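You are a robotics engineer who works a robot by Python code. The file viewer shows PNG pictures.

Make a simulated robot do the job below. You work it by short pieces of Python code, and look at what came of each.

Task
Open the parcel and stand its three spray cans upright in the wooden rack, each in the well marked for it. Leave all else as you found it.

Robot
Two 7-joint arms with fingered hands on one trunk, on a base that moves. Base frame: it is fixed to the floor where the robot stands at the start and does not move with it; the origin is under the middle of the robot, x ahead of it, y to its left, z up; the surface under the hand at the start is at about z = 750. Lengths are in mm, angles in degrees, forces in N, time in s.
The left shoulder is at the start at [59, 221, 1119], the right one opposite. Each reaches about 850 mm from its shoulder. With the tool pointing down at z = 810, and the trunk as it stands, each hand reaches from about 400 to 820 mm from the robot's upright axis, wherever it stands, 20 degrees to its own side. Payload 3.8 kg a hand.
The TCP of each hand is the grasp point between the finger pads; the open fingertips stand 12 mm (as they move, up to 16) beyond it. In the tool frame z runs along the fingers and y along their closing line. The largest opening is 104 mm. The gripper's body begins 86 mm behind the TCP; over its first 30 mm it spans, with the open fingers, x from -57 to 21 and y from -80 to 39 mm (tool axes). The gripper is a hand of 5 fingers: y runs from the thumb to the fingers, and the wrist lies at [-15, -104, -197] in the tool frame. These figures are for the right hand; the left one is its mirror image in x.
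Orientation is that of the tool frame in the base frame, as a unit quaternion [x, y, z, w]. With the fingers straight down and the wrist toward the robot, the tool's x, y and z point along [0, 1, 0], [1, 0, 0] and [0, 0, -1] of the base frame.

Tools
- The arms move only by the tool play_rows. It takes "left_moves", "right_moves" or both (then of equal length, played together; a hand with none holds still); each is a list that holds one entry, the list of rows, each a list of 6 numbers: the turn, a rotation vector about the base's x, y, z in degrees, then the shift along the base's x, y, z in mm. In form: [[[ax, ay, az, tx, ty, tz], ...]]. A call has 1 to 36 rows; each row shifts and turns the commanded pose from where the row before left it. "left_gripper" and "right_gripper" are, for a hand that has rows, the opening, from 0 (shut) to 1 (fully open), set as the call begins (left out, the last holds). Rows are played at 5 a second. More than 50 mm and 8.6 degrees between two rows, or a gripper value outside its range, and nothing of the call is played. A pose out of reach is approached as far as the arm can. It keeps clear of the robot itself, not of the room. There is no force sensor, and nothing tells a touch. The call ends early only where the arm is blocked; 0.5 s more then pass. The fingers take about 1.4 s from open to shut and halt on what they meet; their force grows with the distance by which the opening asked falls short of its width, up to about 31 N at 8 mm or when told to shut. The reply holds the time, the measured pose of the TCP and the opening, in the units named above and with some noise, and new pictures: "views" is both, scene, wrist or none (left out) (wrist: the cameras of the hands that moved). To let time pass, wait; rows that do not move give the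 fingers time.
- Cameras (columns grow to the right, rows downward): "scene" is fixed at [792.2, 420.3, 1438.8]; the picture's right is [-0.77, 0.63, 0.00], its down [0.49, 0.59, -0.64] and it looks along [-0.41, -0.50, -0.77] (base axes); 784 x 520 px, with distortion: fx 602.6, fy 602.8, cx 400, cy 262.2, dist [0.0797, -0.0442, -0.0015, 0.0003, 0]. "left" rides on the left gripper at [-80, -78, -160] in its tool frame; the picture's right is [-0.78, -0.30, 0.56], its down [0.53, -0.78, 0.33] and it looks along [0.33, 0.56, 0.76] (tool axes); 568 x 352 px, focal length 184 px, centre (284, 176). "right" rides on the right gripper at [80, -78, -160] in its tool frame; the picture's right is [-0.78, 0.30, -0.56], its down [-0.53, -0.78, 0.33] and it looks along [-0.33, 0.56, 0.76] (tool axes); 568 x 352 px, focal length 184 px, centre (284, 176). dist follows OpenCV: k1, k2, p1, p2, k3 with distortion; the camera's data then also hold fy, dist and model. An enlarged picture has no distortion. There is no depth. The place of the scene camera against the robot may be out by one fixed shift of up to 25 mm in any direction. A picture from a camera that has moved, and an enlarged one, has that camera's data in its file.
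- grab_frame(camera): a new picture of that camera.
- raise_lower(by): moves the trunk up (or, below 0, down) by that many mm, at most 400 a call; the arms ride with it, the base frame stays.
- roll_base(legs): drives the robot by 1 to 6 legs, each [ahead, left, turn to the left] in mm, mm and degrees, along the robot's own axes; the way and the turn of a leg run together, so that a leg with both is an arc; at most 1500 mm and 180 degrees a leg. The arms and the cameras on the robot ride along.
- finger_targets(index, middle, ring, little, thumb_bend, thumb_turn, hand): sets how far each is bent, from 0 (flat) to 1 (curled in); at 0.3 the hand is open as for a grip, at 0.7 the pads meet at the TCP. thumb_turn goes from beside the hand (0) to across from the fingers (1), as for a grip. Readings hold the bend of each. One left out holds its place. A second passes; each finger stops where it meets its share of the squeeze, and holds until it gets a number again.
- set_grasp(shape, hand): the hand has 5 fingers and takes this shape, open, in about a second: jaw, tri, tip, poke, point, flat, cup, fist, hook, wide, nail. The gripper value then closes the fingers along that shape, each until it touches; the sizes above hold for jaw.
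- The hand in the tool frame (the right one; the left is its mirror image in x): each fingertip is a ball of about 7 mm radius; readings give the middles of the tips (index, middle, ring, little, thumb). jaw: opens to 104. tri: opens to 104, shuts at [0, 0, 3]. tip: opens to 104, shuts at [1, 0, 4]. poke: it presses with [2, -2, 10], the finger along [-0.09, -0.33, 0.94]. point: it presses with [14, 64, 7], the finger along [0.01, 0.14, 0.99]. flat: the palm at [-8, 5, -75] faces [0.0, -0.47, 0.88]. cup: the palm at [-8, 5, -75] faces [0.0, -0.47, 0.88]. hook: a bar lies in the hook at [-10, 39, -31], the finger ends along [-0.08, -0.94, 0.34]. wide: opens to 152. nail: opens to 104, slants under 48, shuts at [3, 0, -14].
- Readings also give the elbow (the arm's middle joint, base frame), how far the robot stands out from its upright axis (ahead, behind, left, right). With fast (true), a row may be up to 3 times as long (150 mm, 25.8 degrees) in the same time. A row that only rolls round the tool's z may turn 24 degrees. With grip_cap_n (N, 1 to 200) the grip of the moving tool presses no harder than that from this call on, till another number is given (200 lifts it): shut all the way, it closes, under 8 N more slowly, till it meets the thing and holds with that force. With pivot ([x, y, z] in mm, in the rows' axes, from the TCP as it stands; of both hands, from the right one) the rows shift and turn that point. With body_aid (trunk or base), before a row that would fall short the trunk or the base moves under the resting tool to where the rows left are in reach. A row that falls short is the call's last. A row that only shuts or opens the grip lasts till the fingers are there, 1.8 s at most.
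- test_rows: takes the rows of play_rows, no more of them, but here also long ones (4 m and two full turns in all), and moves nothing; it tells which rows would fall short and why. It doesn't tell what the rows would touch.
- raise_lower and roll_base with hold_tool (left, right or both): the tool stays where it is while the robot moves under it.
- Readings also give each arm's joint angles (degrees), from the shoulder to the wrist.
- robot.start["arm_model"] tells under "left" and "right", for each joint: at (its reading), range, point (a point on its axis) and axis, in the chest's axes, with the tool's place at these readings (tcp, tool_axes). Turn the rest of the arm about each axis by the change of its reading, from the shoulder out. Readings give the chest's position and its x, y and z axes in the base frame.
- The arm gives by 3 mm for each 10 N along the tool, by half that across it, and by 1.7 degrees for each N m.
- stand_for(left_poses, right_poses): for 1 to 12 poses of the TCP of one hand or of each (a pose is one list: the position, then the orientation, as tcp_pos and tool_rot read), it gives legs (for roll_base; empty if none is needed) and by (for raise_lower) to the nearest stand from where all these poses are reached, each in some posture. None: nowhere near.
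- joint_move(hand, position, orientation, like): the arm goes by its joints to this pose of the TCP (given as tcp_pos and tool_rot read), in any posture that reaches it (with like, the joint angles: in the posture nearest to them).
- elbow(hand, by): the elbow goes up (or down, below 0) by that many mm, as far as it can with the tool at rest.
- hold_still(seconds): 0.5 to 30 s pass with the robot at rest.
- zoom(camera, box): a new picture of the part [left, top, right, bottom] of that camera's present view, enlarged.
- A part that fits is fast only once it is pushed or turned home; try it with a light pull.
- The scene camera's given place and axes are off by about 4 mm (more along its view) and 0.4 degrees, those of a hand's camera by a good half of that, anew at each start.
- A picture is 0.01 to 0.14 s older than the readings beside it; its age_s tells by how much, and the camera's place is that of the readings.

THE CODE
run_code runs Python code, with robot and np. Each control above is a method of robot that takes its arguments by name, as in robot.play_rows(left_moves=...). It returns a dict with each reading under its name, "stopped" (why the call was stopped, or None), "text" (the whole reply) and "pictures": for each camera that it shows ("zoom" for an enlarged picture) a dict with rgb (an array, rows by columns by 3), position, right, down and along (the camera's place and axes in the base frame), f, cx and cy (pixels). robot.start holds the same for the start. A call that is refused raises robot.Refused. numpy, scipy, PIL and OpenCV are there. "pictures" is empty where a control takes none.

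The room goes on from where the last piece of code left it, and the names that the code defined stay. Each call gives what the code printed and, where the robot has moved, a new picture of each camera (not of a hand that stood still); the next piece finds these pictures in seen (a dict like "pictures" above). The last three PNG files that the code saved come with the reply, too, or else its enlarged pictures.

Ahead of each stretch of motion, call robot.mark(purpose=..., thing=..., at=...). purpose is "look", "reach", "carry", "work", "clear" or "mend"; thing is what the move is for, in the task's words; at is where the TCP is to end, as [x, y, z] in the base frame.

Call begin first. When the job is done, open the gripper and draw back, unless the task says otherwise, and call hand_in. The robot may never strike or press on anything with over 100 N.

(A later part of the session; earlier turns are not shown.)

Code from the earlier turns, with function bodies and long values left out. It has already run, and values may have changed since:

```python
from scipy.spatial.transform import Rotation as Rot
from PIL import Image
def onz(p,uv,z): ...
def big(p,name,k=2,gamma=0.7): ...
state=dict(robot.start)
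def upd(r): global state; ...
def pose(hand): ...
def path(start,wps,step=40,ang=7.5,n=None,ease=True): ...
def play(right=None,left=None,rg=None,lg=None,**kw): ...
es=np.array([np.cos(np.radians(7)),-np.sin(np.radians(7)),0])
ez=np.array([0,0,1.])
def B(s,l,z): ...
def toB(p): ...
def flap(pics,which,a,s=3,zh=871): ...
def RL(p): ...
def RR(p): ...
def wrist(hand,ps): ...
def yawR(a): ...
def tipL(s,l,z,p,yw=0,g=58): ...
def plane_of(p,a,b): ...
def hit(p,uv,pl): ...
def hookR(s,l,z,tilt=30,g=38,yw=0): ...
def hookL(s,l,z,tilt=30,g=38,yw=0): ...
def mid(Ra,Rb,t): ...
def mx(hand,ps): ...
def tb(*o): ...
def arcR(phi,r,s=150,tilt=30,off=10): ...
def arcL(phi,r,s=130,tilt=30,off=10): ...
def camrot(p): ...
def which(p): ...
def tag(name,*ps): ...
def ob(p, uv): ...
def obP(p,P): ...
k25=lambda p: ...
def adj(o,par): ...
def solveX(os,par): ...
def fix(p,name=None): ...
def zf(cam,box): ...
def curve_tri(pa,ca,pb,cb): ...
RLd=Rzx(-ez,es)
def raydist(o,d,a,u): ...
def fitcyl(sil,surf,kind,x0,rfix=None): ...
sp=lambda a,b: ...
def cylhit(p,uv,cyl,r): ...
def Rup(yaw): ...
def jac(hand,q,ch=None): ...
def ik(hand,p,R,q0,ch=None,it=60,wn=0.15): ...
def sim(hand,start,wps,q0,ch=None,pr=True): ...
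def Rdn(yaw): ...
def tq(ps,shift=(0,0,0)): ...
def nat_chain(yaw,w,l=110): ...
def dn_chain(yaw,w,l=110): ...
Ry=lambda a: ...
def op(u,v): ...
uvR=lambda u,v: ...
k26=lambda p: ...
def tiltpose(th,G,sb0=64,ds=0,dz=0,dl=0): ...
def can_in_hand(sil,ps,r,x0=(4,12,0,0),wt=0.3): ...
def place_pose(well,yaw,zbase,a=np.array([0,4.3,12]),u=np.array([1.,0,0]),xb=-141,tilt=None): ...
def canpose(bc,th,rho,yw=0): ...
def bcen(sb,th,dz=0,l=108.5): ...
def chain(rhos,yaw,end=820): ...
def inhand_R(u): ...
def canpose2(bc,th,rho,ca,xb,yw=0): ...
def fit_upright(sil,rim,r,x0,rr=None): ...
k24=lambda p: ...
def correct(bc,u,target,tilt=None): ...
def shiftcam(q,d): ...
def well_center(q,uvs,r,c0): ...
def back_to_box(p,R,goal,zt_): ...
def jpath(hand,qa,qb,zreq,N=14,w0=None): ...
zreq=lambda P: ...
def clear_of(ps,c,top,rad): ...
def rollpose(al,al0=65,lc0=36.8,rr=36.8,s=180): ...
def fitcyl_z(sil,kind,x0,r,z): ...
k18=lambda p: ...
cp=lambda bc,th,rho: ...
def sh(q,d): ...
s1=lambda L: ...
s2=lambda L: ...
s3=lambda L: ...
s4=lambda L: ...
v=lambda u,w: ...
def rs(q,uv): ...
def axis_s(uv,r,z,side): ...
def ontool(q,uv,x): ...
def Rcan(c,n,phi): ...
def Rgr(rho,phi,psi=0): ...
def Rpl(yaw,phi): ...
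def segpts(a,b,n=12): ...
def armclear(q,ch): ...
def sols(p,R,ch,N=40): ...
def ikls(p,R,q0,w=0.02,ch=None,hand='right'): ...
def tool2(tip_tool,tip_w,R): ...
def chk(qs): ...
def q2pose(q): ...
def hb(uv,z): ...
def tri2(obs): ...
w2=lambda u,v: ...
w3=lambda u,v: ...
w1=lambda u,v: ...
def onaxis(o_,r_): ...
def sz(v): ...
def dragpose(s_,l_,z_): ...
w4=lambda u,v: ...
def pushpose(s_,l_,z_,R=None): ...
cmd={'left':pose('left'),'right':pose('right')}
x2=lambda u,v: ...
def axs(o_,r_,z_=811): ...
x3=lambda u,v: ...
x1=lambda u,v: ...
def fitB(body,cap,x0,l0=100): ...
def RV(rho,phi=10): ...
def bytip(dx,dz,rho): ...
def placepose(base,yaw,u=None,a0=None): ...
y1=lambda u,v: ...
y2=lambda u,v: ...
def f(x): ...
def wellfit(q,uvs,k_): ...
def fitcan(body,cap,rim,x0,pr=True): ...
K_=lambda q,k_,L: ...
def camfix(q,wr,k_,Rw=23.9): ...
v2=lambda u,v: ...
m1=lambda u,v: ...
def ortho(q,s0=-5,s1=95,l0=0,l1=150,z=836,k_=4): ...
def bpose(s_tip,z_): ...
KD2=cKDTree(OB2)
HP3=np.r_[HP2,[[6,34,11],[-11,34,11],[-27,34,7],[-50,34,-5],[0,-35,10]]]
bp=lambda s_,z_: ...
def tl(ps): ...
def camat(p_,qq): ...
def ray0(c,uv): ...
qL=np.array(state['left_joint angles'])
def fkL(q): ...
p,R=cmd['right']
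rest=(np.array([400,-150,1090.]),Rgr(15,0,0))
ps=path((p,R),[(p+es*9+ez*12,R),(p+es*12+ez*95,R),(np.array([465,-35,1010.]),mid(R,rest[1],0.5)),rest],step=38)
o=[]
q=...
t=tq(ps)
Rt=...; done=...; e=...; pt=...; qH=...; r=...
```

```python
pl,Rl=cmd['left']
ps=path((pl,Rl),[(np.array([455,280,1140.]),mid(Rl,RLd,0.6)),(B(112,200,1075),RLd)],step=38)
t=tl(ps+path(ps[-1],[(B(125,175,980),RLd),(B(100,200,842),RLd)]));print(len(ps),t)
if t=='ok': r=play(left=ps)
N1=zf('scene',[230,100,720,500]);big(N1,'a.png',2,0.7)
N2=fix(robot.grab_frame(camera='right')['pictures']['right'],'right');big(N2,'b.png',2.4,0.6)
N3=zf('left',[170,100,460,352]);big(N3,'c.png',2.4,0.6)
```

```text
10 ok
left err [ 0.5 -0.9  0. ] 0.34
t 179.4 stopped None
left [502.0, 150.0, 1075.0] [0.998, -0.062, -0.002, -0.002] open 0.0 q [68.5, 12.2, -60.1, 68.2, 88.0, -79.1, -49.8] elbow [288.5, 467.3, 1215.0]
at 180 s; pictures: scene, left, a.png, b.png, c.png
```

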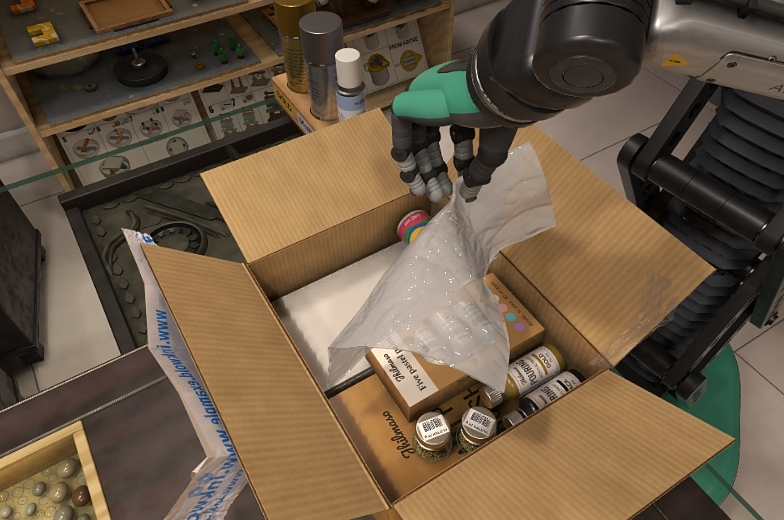

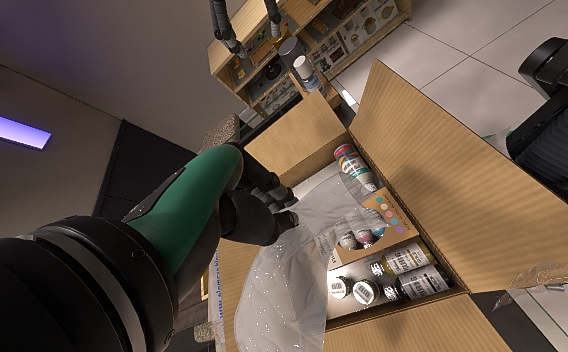

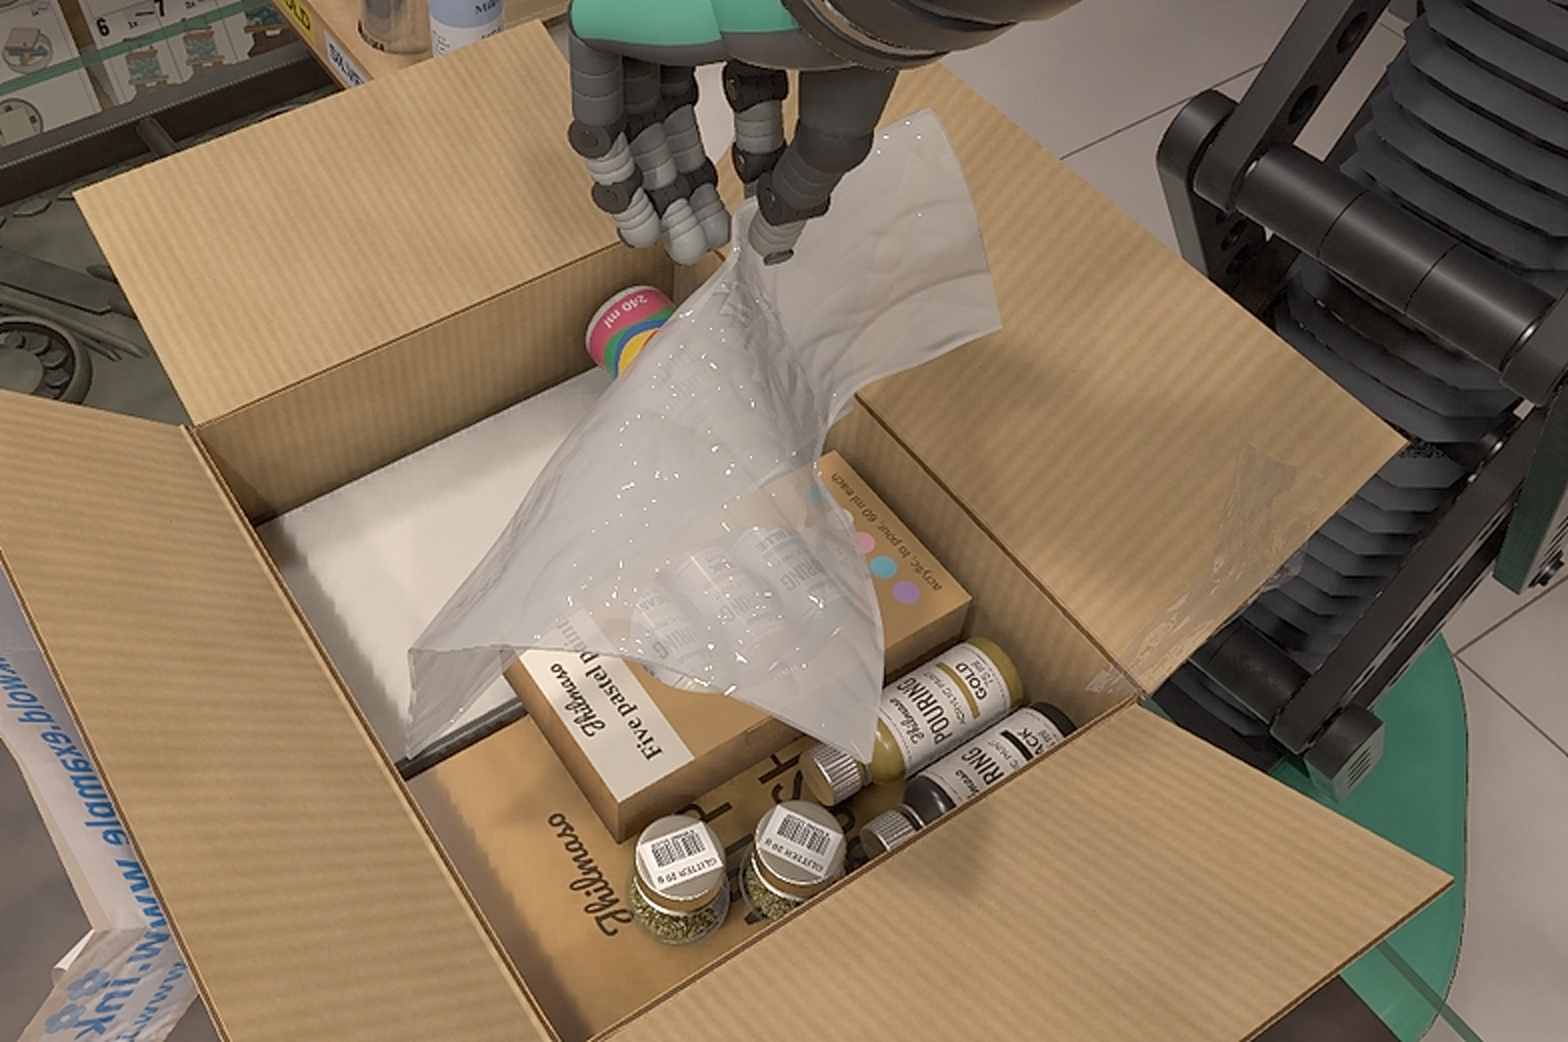

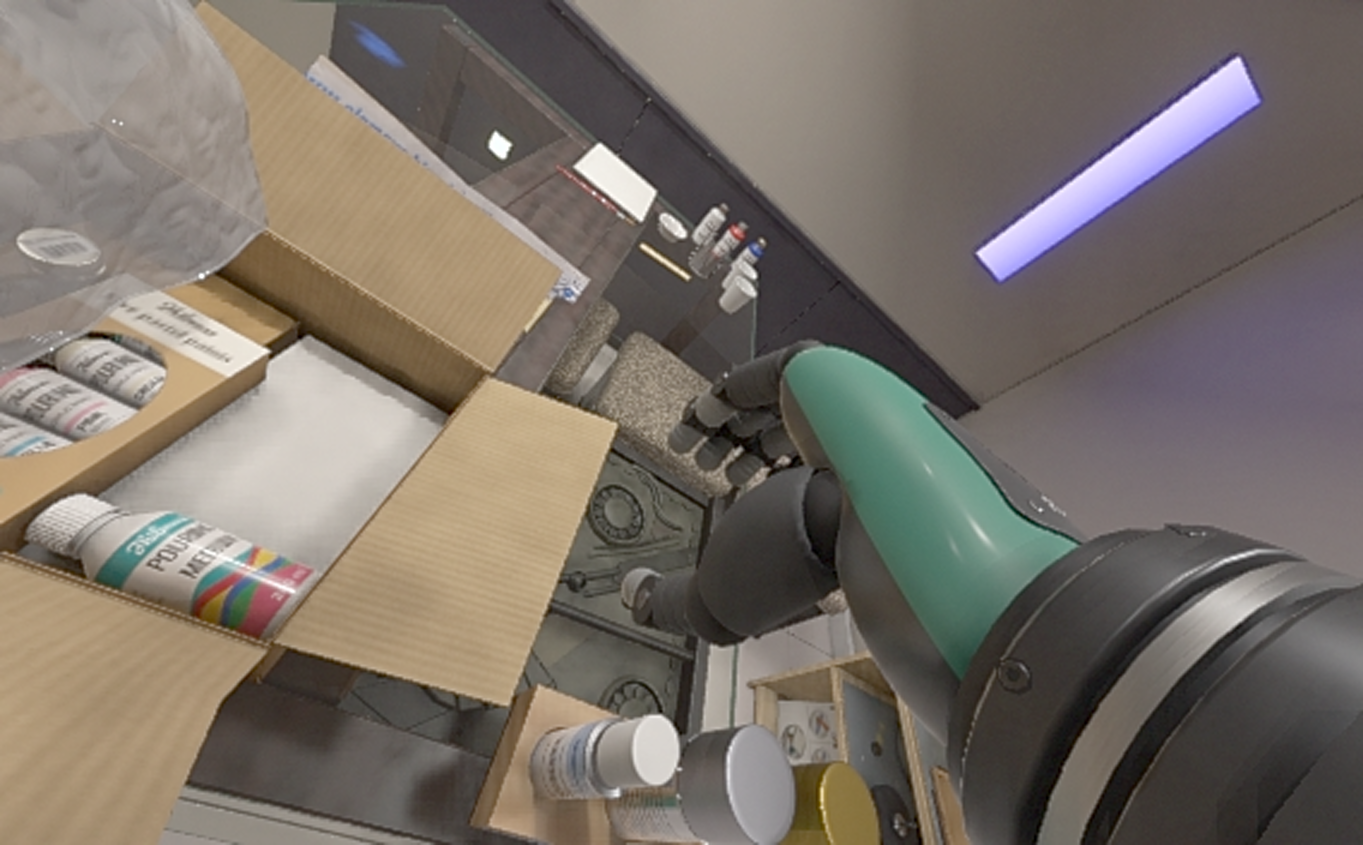

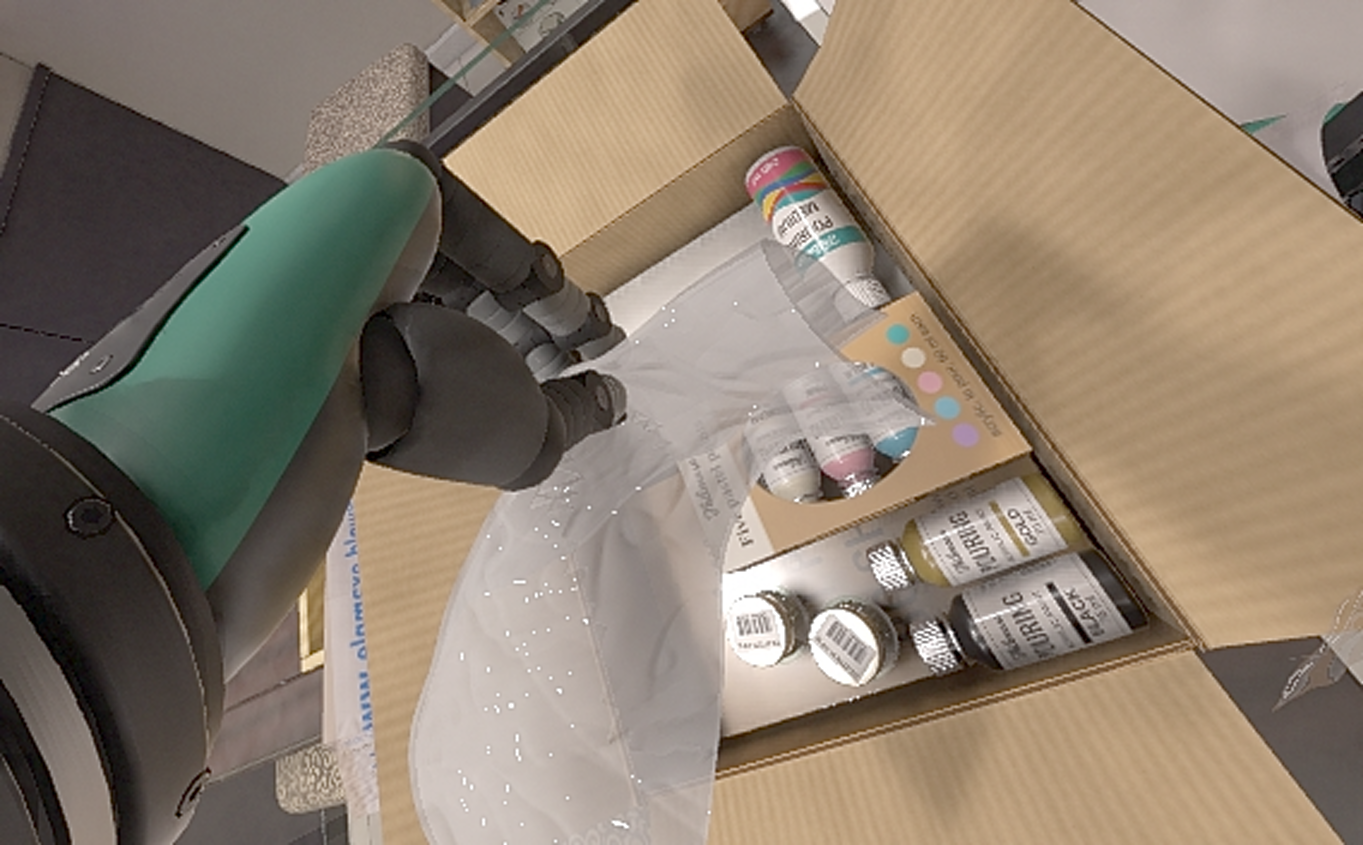

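```python
n1=lambda u,v:(N1,(u/2,v/2));n2=lambda u,v:(N2,(u/2.4,v/2.4));n3=lambda u,v:(N3,(u/2.4,v/2.4))
for nm,o in dict(A=[n1(1000,328),n3(935,422)],B=[n1(928,110),n3(765,240)],D=[n1(405,757),n2(268,228)],D2=[n1(405,757),n2(205,275)],E=[n1(410,652),n2(268,228)],E2=[n1(410,652),n2(200,20)]).items():
    P,e=tri2(o);print(nm,toB(P).round(),e)
for nm,uv in dict(C=(870,765),D=(405,757),E=(410,652),B=(928,110)).items():
    print(nm,[toB(onz(*n1(*uv),z_)).round().tolist() for z_ in (880,920,960,1000,1040)])
N4=fix(robot.grab_frame(camera='left')['pictures']['left'],'left');big(N4,'a.png',2.6,0.6)
N5=zf('right',[0,0,200,200]);big(N5,'b.png',2.4,0.6)
Image.fromarray(np.concatenate([ortho(globals()[nm],-20,290,-10,350,845,2) for nm in ('ZS7b','S7')],1)).save('c.png')
```

```text
A [  36.  248. 1019.] [np.float64(0.6), np.float64(0.6)]
B [  44.  202. 1088.] [np.float64(0.4), np.float64(0.4)]
D [267. 207. 878.] [np.float64(1.2), np.float64(1.2)]
D2 [243. 205. 841.] [np.float64(23.0), np.float64(23.0)]
E [246. 187. 904.] [np.float64(3.6), np.float64(3.6)]
E2 [ 269.  249. 1009.] [np.float64(3.3), np.float64(3.3)]
C [[120.0, 307.0, 880.0], [137.0, 321.0, 920.0], [155.0, 335.0, 960.0], [173.0, 349.0, 1000.0], [191.0, 362.0, 1040.0]]
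D [[266.0, 209.0, 880.0], [273.0, 230.0, 920.0], [280.0, 251.0, 960.0], [287.0, 272.0, 1000.0], [294.0, 293.0, 1040.0]]
E [[243.0, 169.0, 880.0], [252.0, 193.0, 920.0], [260.0, 217.0, 960.0], [269.0, 241.0, 1000.0], [278.0, 265.0, 1040.0]]
B [[-153.0, 19.0, 880.0], [-115.0, 54.0, 920.0], [-77.0, 89.0, 960.0], [-39.0, 124.0, 1000.0], [-1.0, 159.0, 1040.0]]
at 180 s; pictures: a.png, b.png, c.png
```

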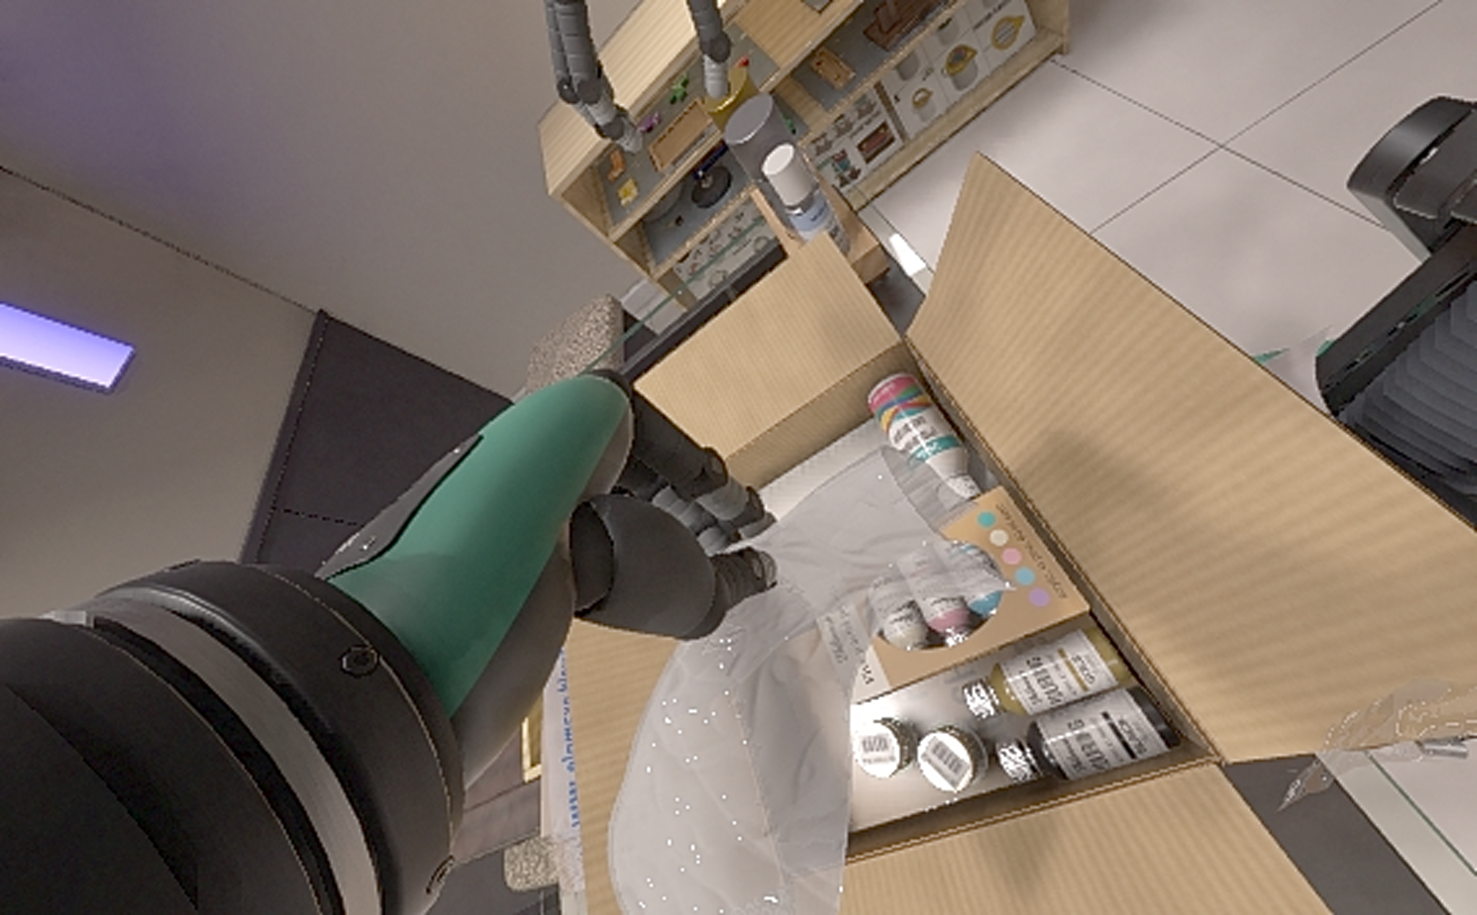

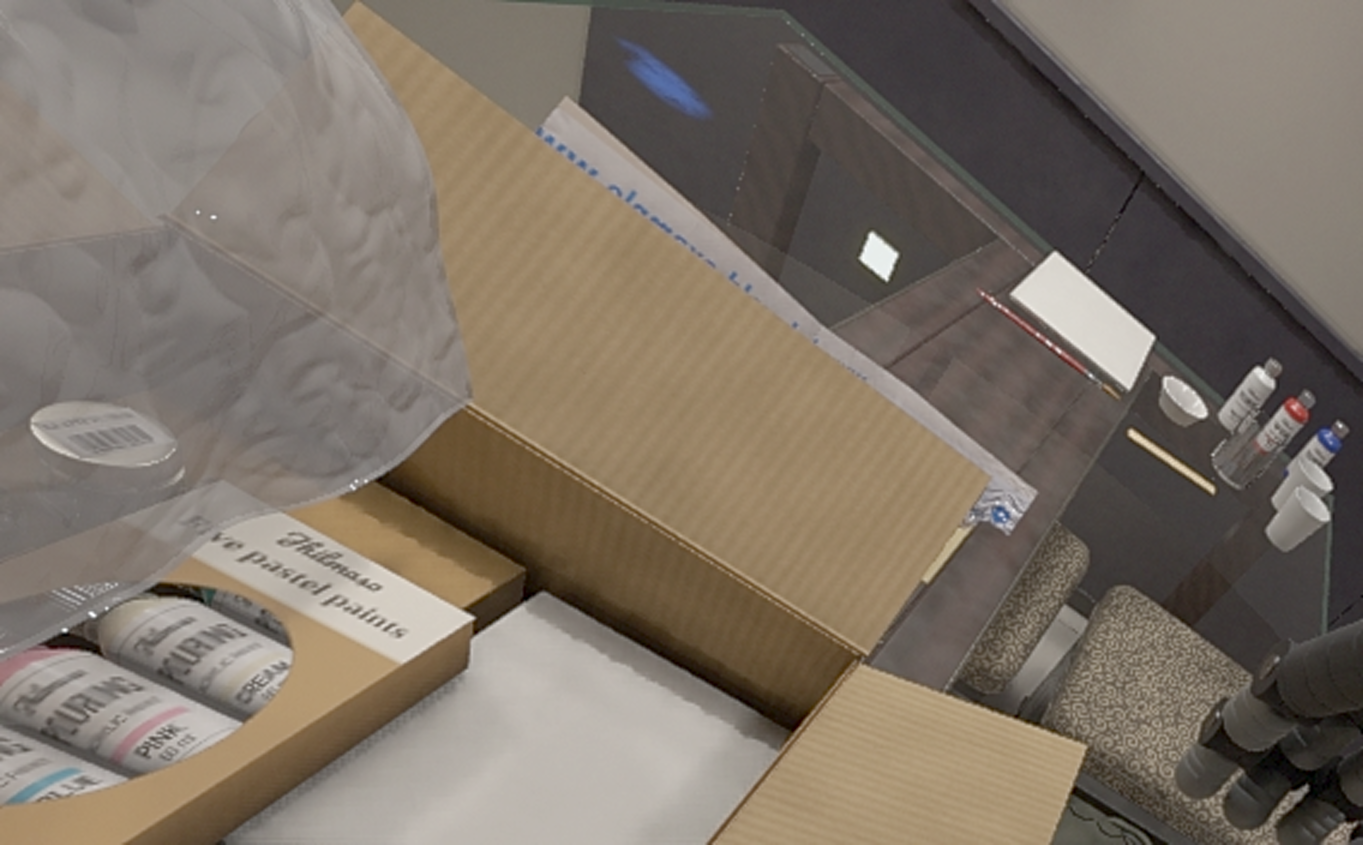

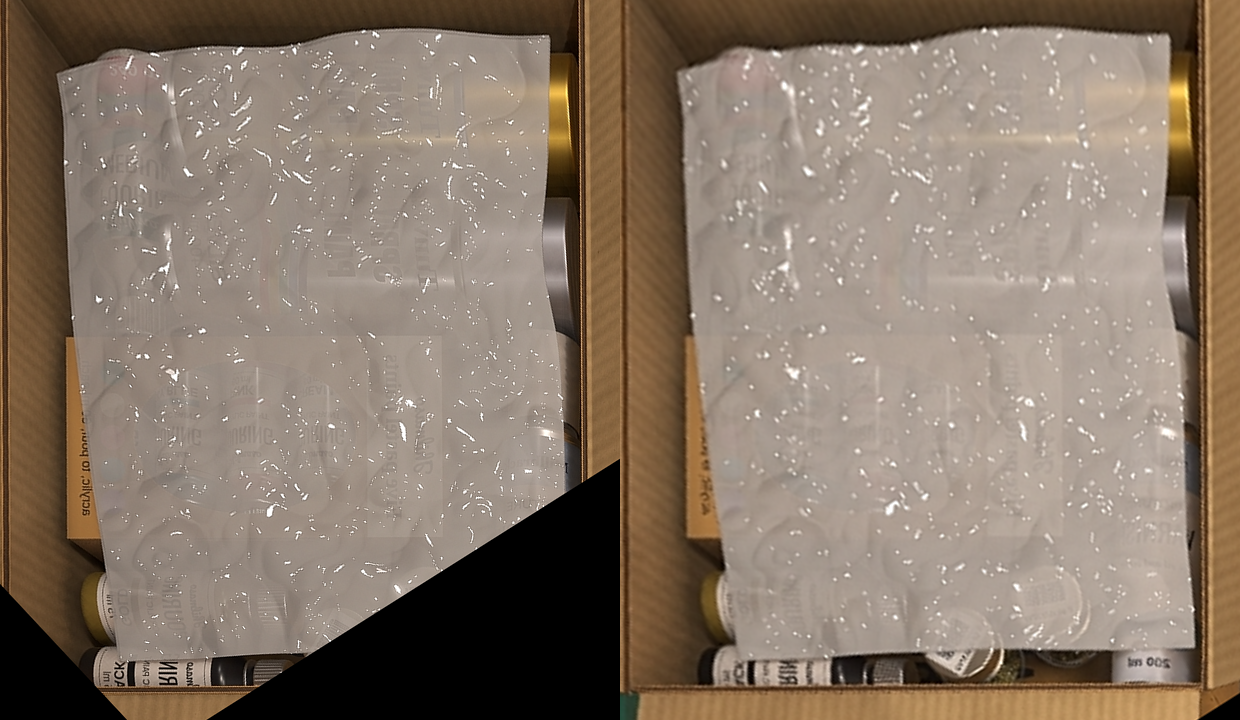

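```python
pl,Rl=cmd['left']
ps=path((pl,Rl),[(B(102,110,1055),RLd),(B(100,36,1012),RLd),(B(100,34,978),RLd),(B(100,62,957),RLd),(B(100,100,938),RLd)],step=24)
t=tl(ps);print(len(ps),t)
if t=='ok': r=play(left=ps)
N1=zf('scene',[200,100,690,500]);big(N1,'a.png',2,0.7)
N2=zf('right',[0,20,300,320]);big(N2,'b.png',2.4,0.6)
N3=zf('left',[170,60,500,352]);big(N3,'c.png',2.4,0.6)
```

```text
14 ok
left err [ 0.1  0.  -0.3] 0.26
t 183.3 stopped None
left [477.5, 53.1, 937.7] [0.998, -0.061, -0.002, -0.001] open 0.0 q [69.9, -2.4, -86.4, 48.6, 102.2, -55.8, -57.2] elbow [286.1, 385.2, 1203.5]
at 183 s; pictures: scene, left, a.png, b.png, c.png
```

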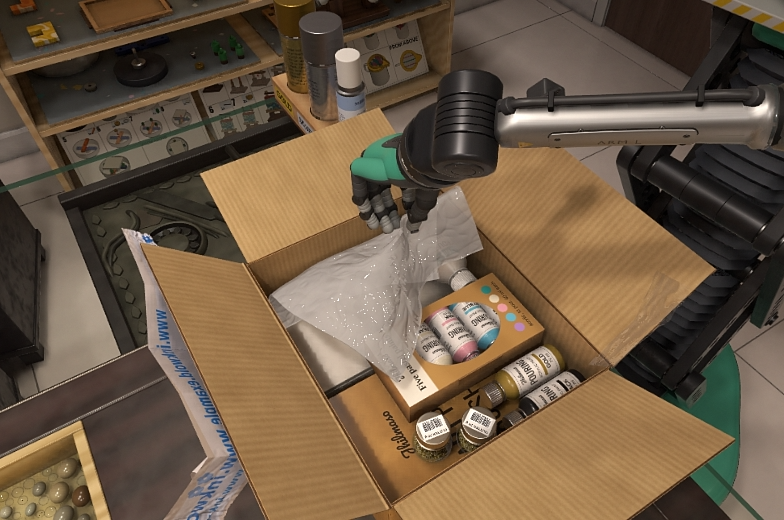

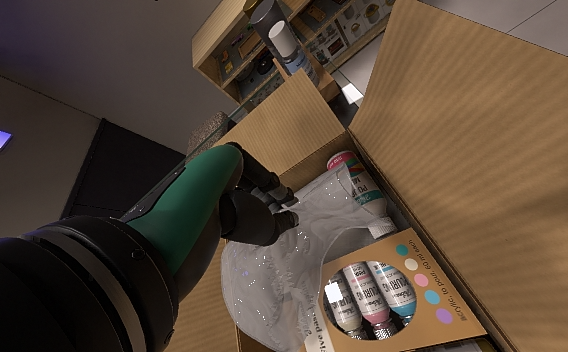

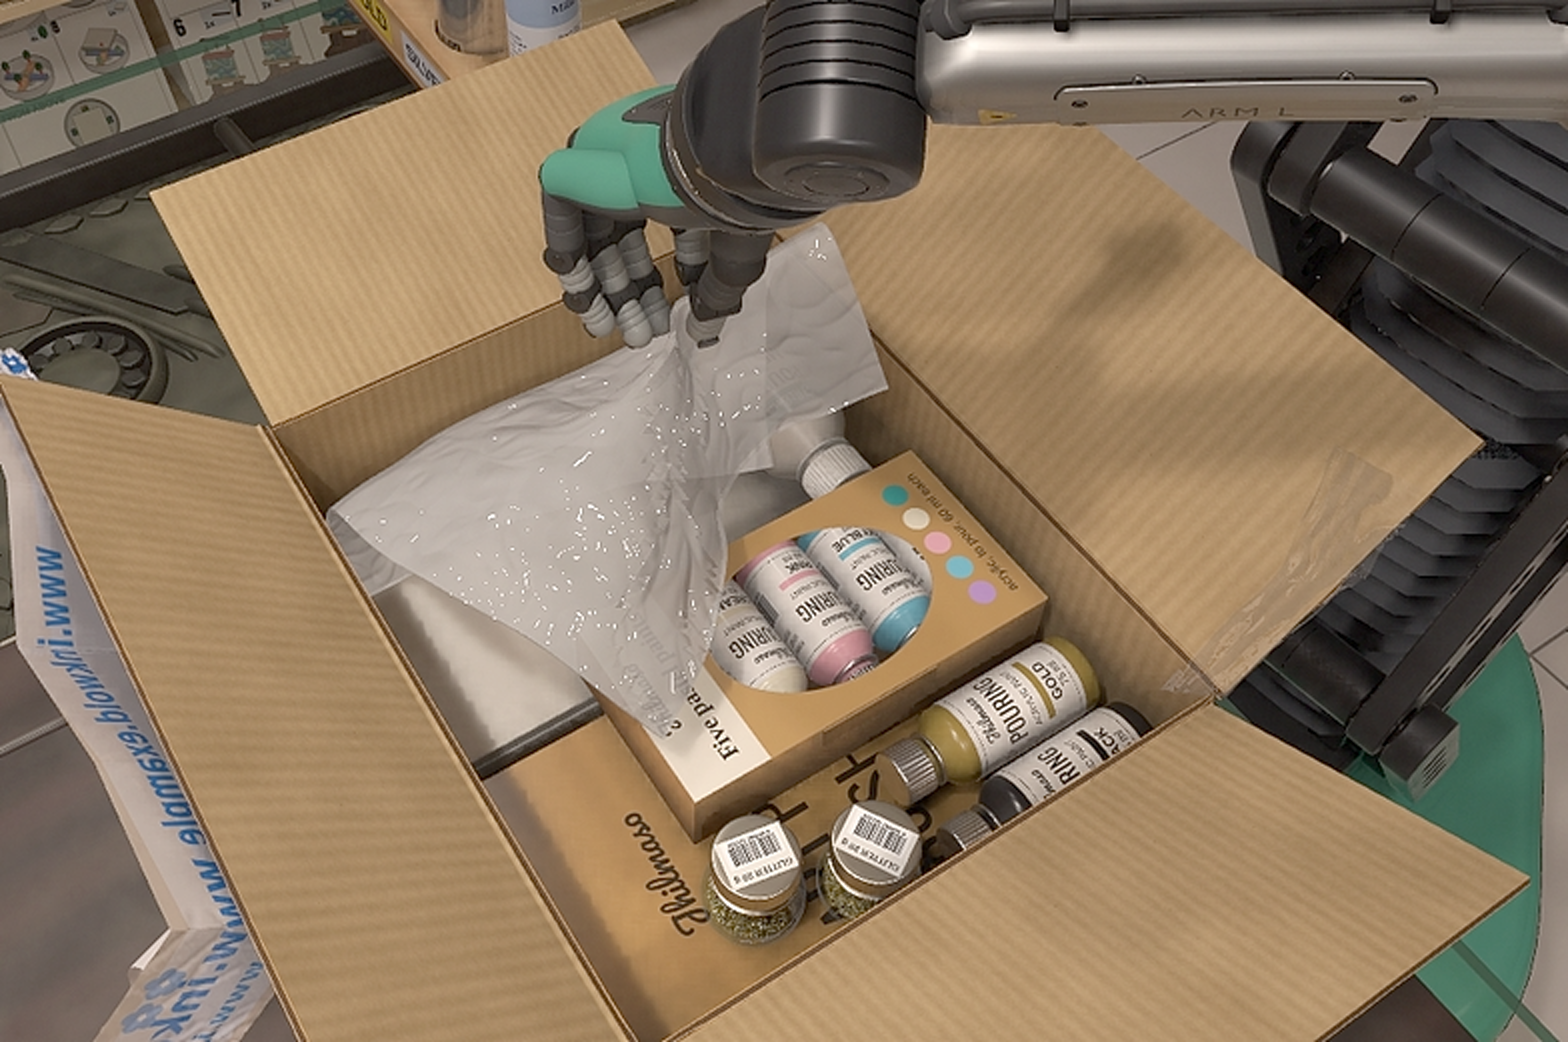

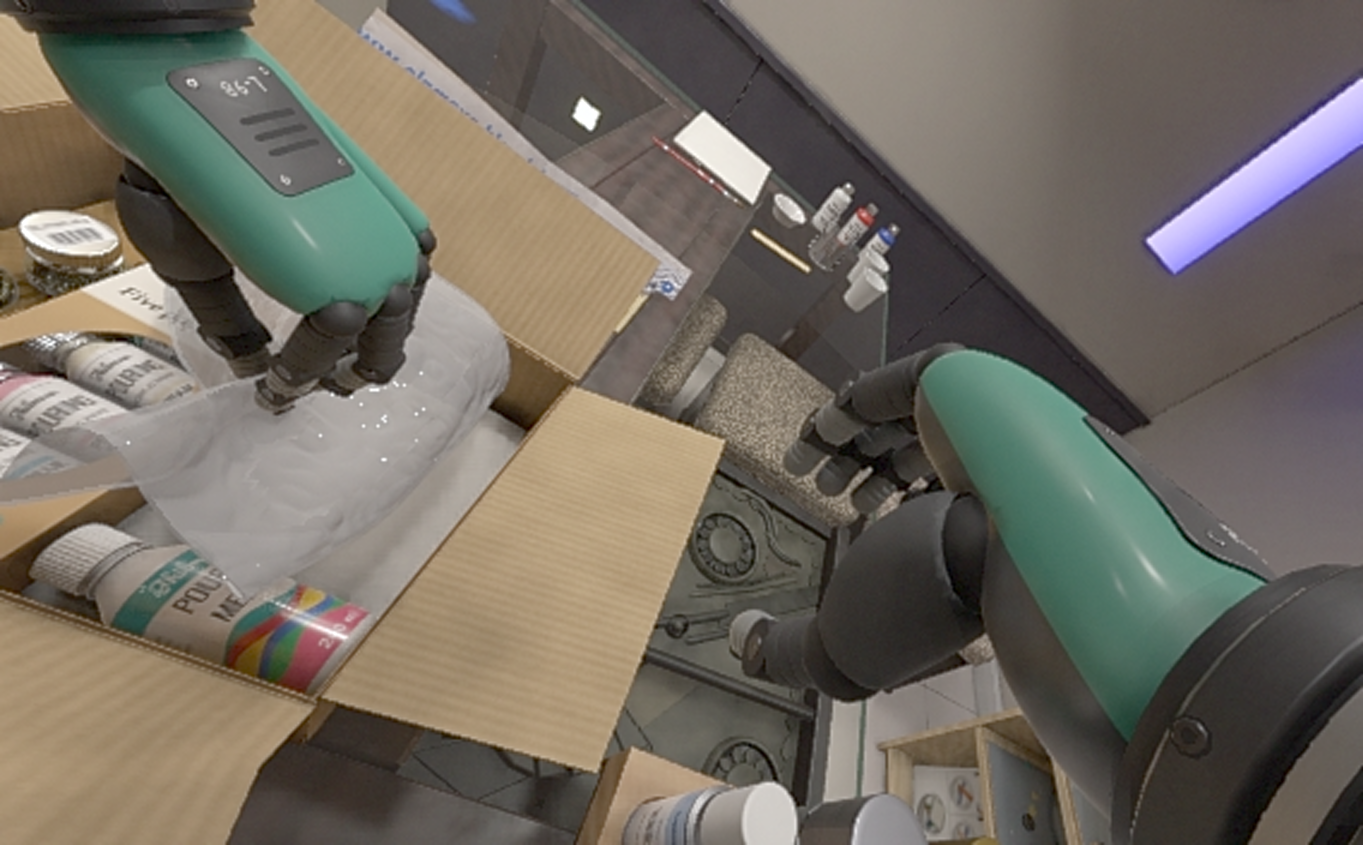

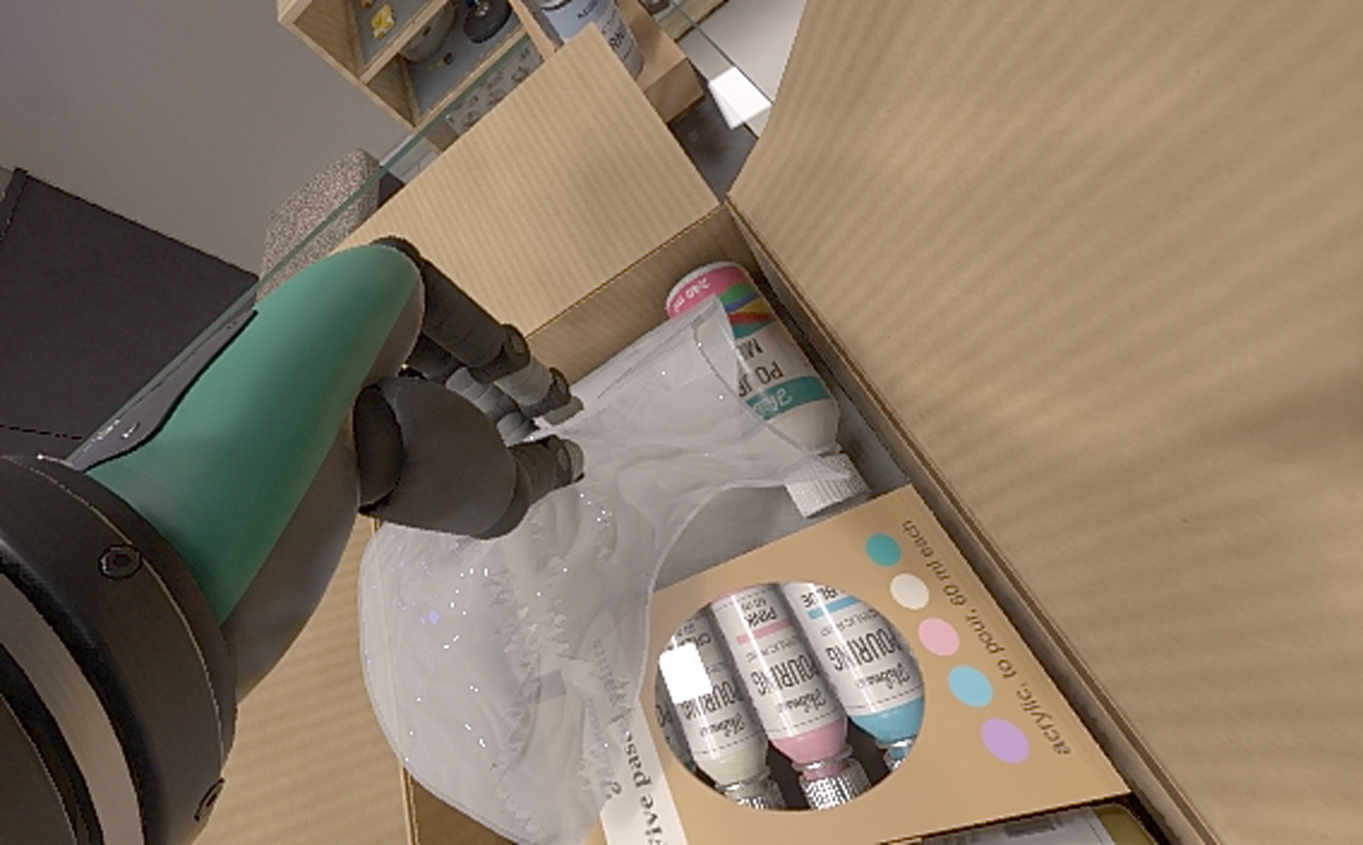

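```python
pl,Rl=cmd['left']
ps=path((pl,Rl),[(B(100,150,932),RLd),(B(100,200,912),RLd),(B(100,214,890),RLd)],step=24)
t=tl(ps);print(len(ps),t)
if t=='ok': r=play(left=ps)
N1=zf('scene',[200,120,690,520]);big(N1,'a.png',2,0.7)
N2=zf('right',[0,20,300,320]);big(N2,'b.png',2.4,0.6)
N3=zf('left',[170,60,500,352]);big(N3,'c.png',2.4,0.6)
```

```text
7 ok
left err [ 0.1 -0.1 -0.3] 0.26
t 185.4 stopped None
left [491.4, 166.1, 889.7] [0.998, -0.061, -0.002, -0.001] open 0.0 q [64.5, 13.0, -84.5, 56.1, 103.7, -56.3, -67.3] elbow [279.4, 465.6, 1178.4]
at 185 s; pictures: scene, left, a.png, b.png, c.png
```

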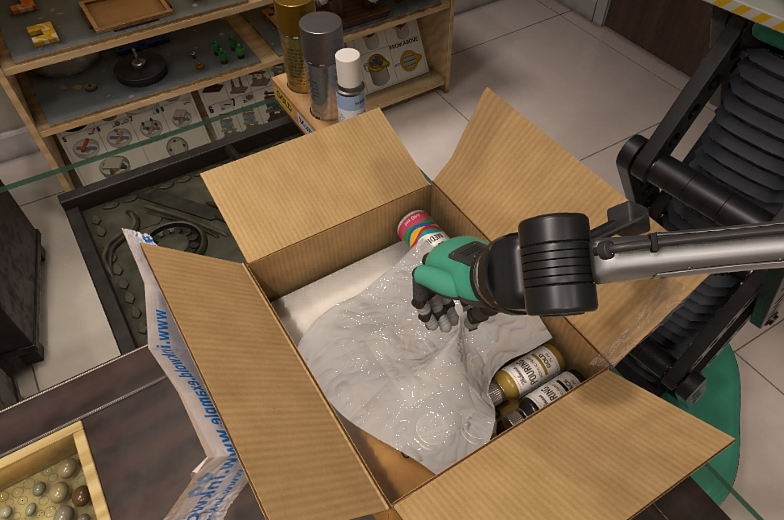

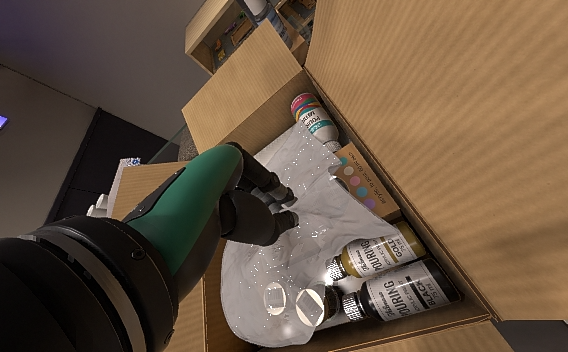

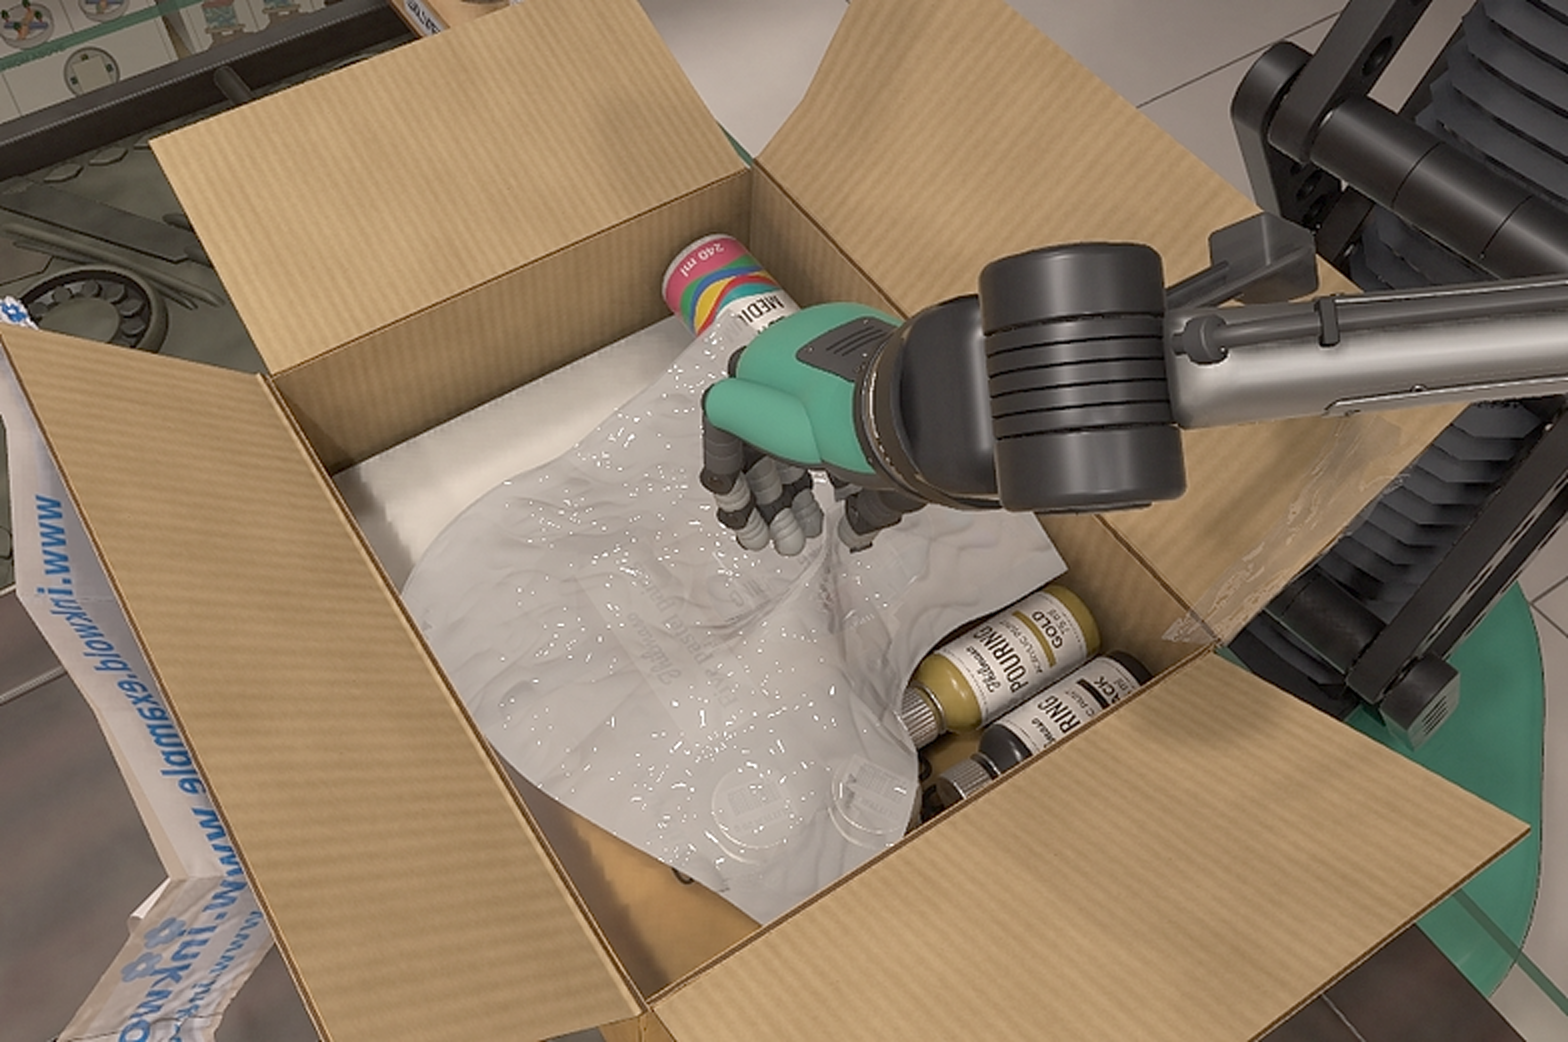

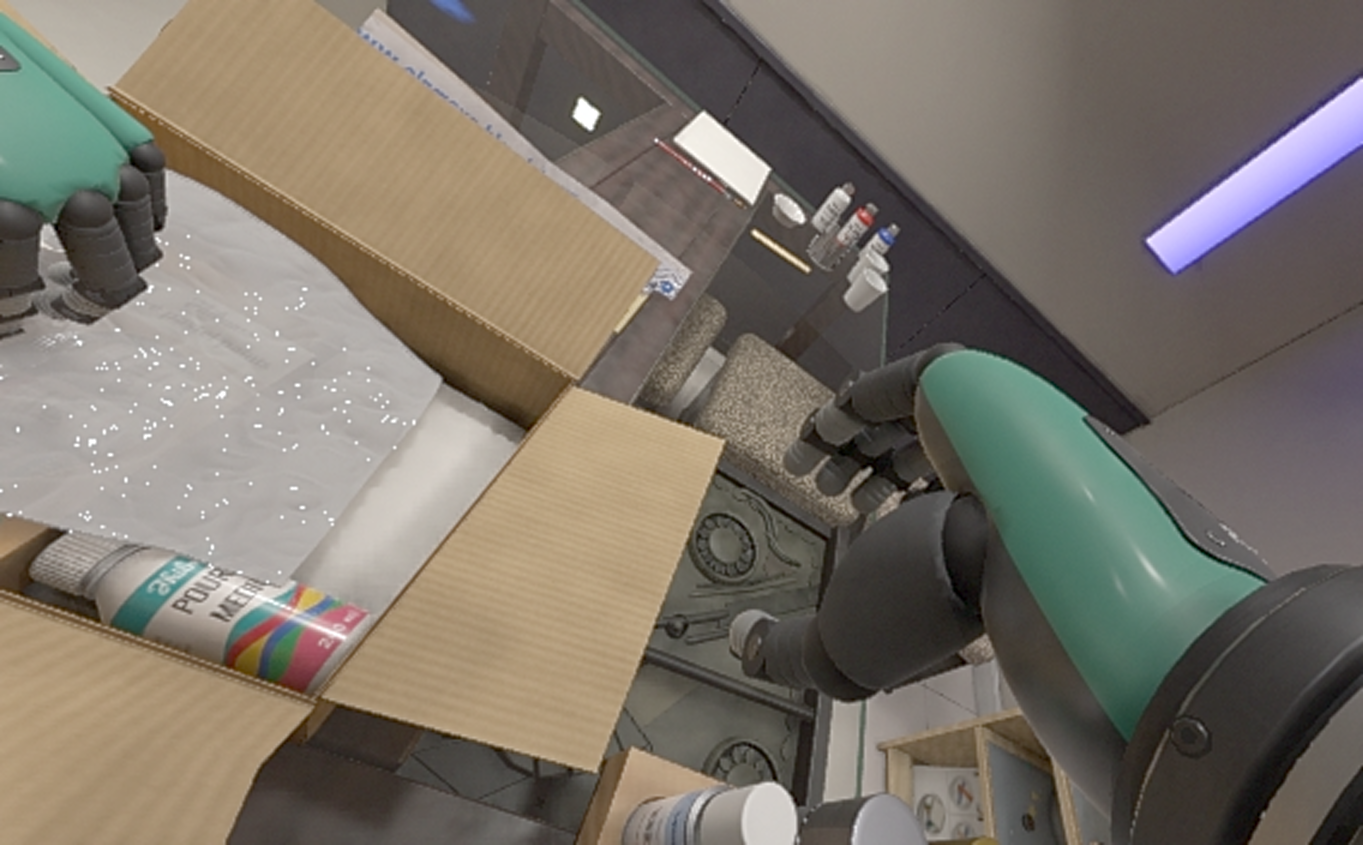

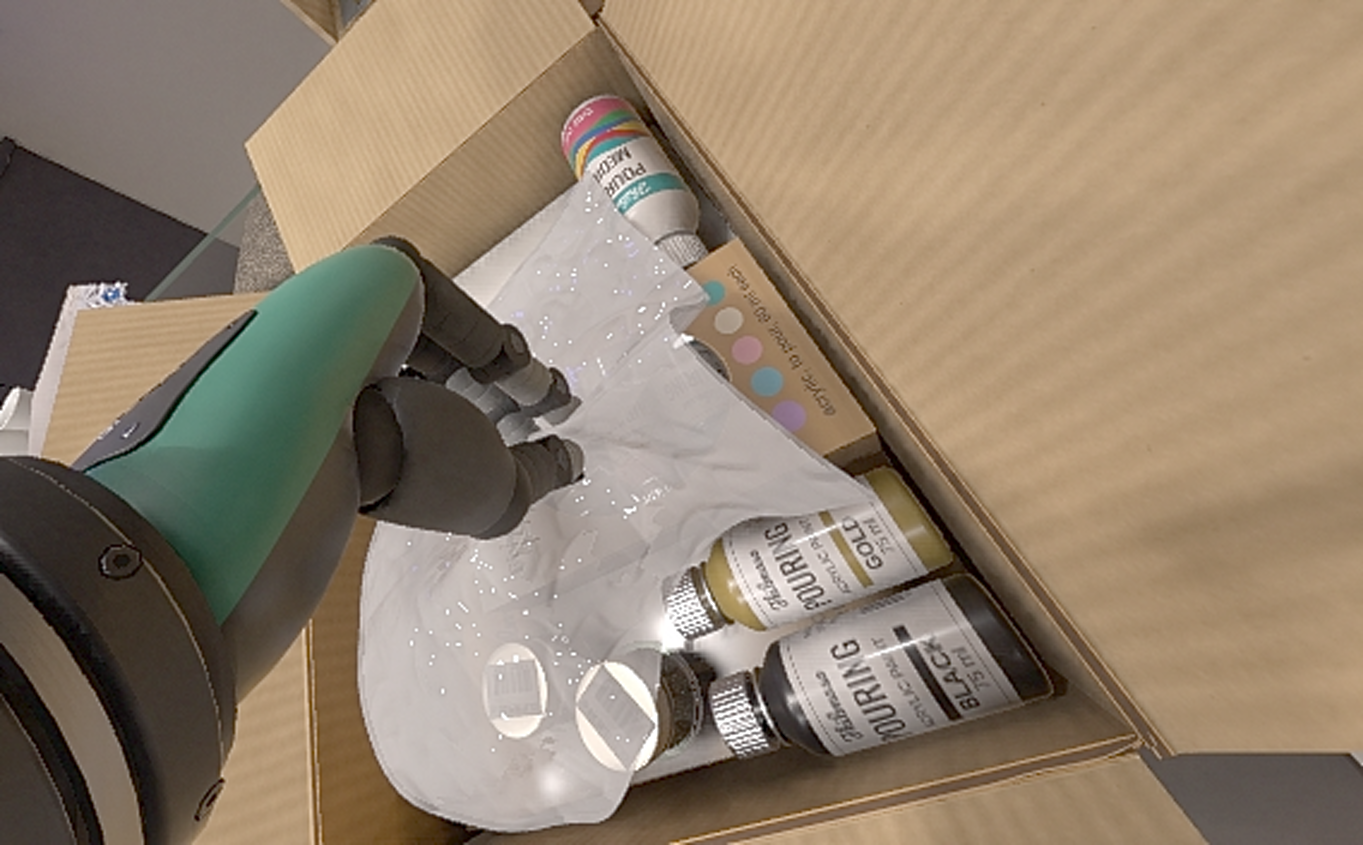

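```python
pl,Rl=cmd['left']
ps=path((pl,Rl),[(B(99,203,868),RLd),(B(97,190,847),RLd)],step=14)
r=play(left=ps)
N1=zf('scene',[200,120,690,520]);big(N1,'a.png',2,0.7)
N2=zf('right',[0,20,300,320]);big(N2,'b.png',2.4,0.6)
N3=zf('left',[170,60,500,352]);big(N3,'c.png',2.4,0.6)
```

```text
left err [-0.3 -1.3  0.7] 0.26
t 186.7 stopped None
left [485.1, 141.5, 847.7] [0.998, -0.061, -0.002, -0.001] open 0.0 q [60.6, 5.6, -83.9, 45.6, 102.9, -54.3, -72.2] elbow [271.3, 432.3, 1161.5]
at 187 s; pictures: scene, left, a.png, b.png, c.png
```

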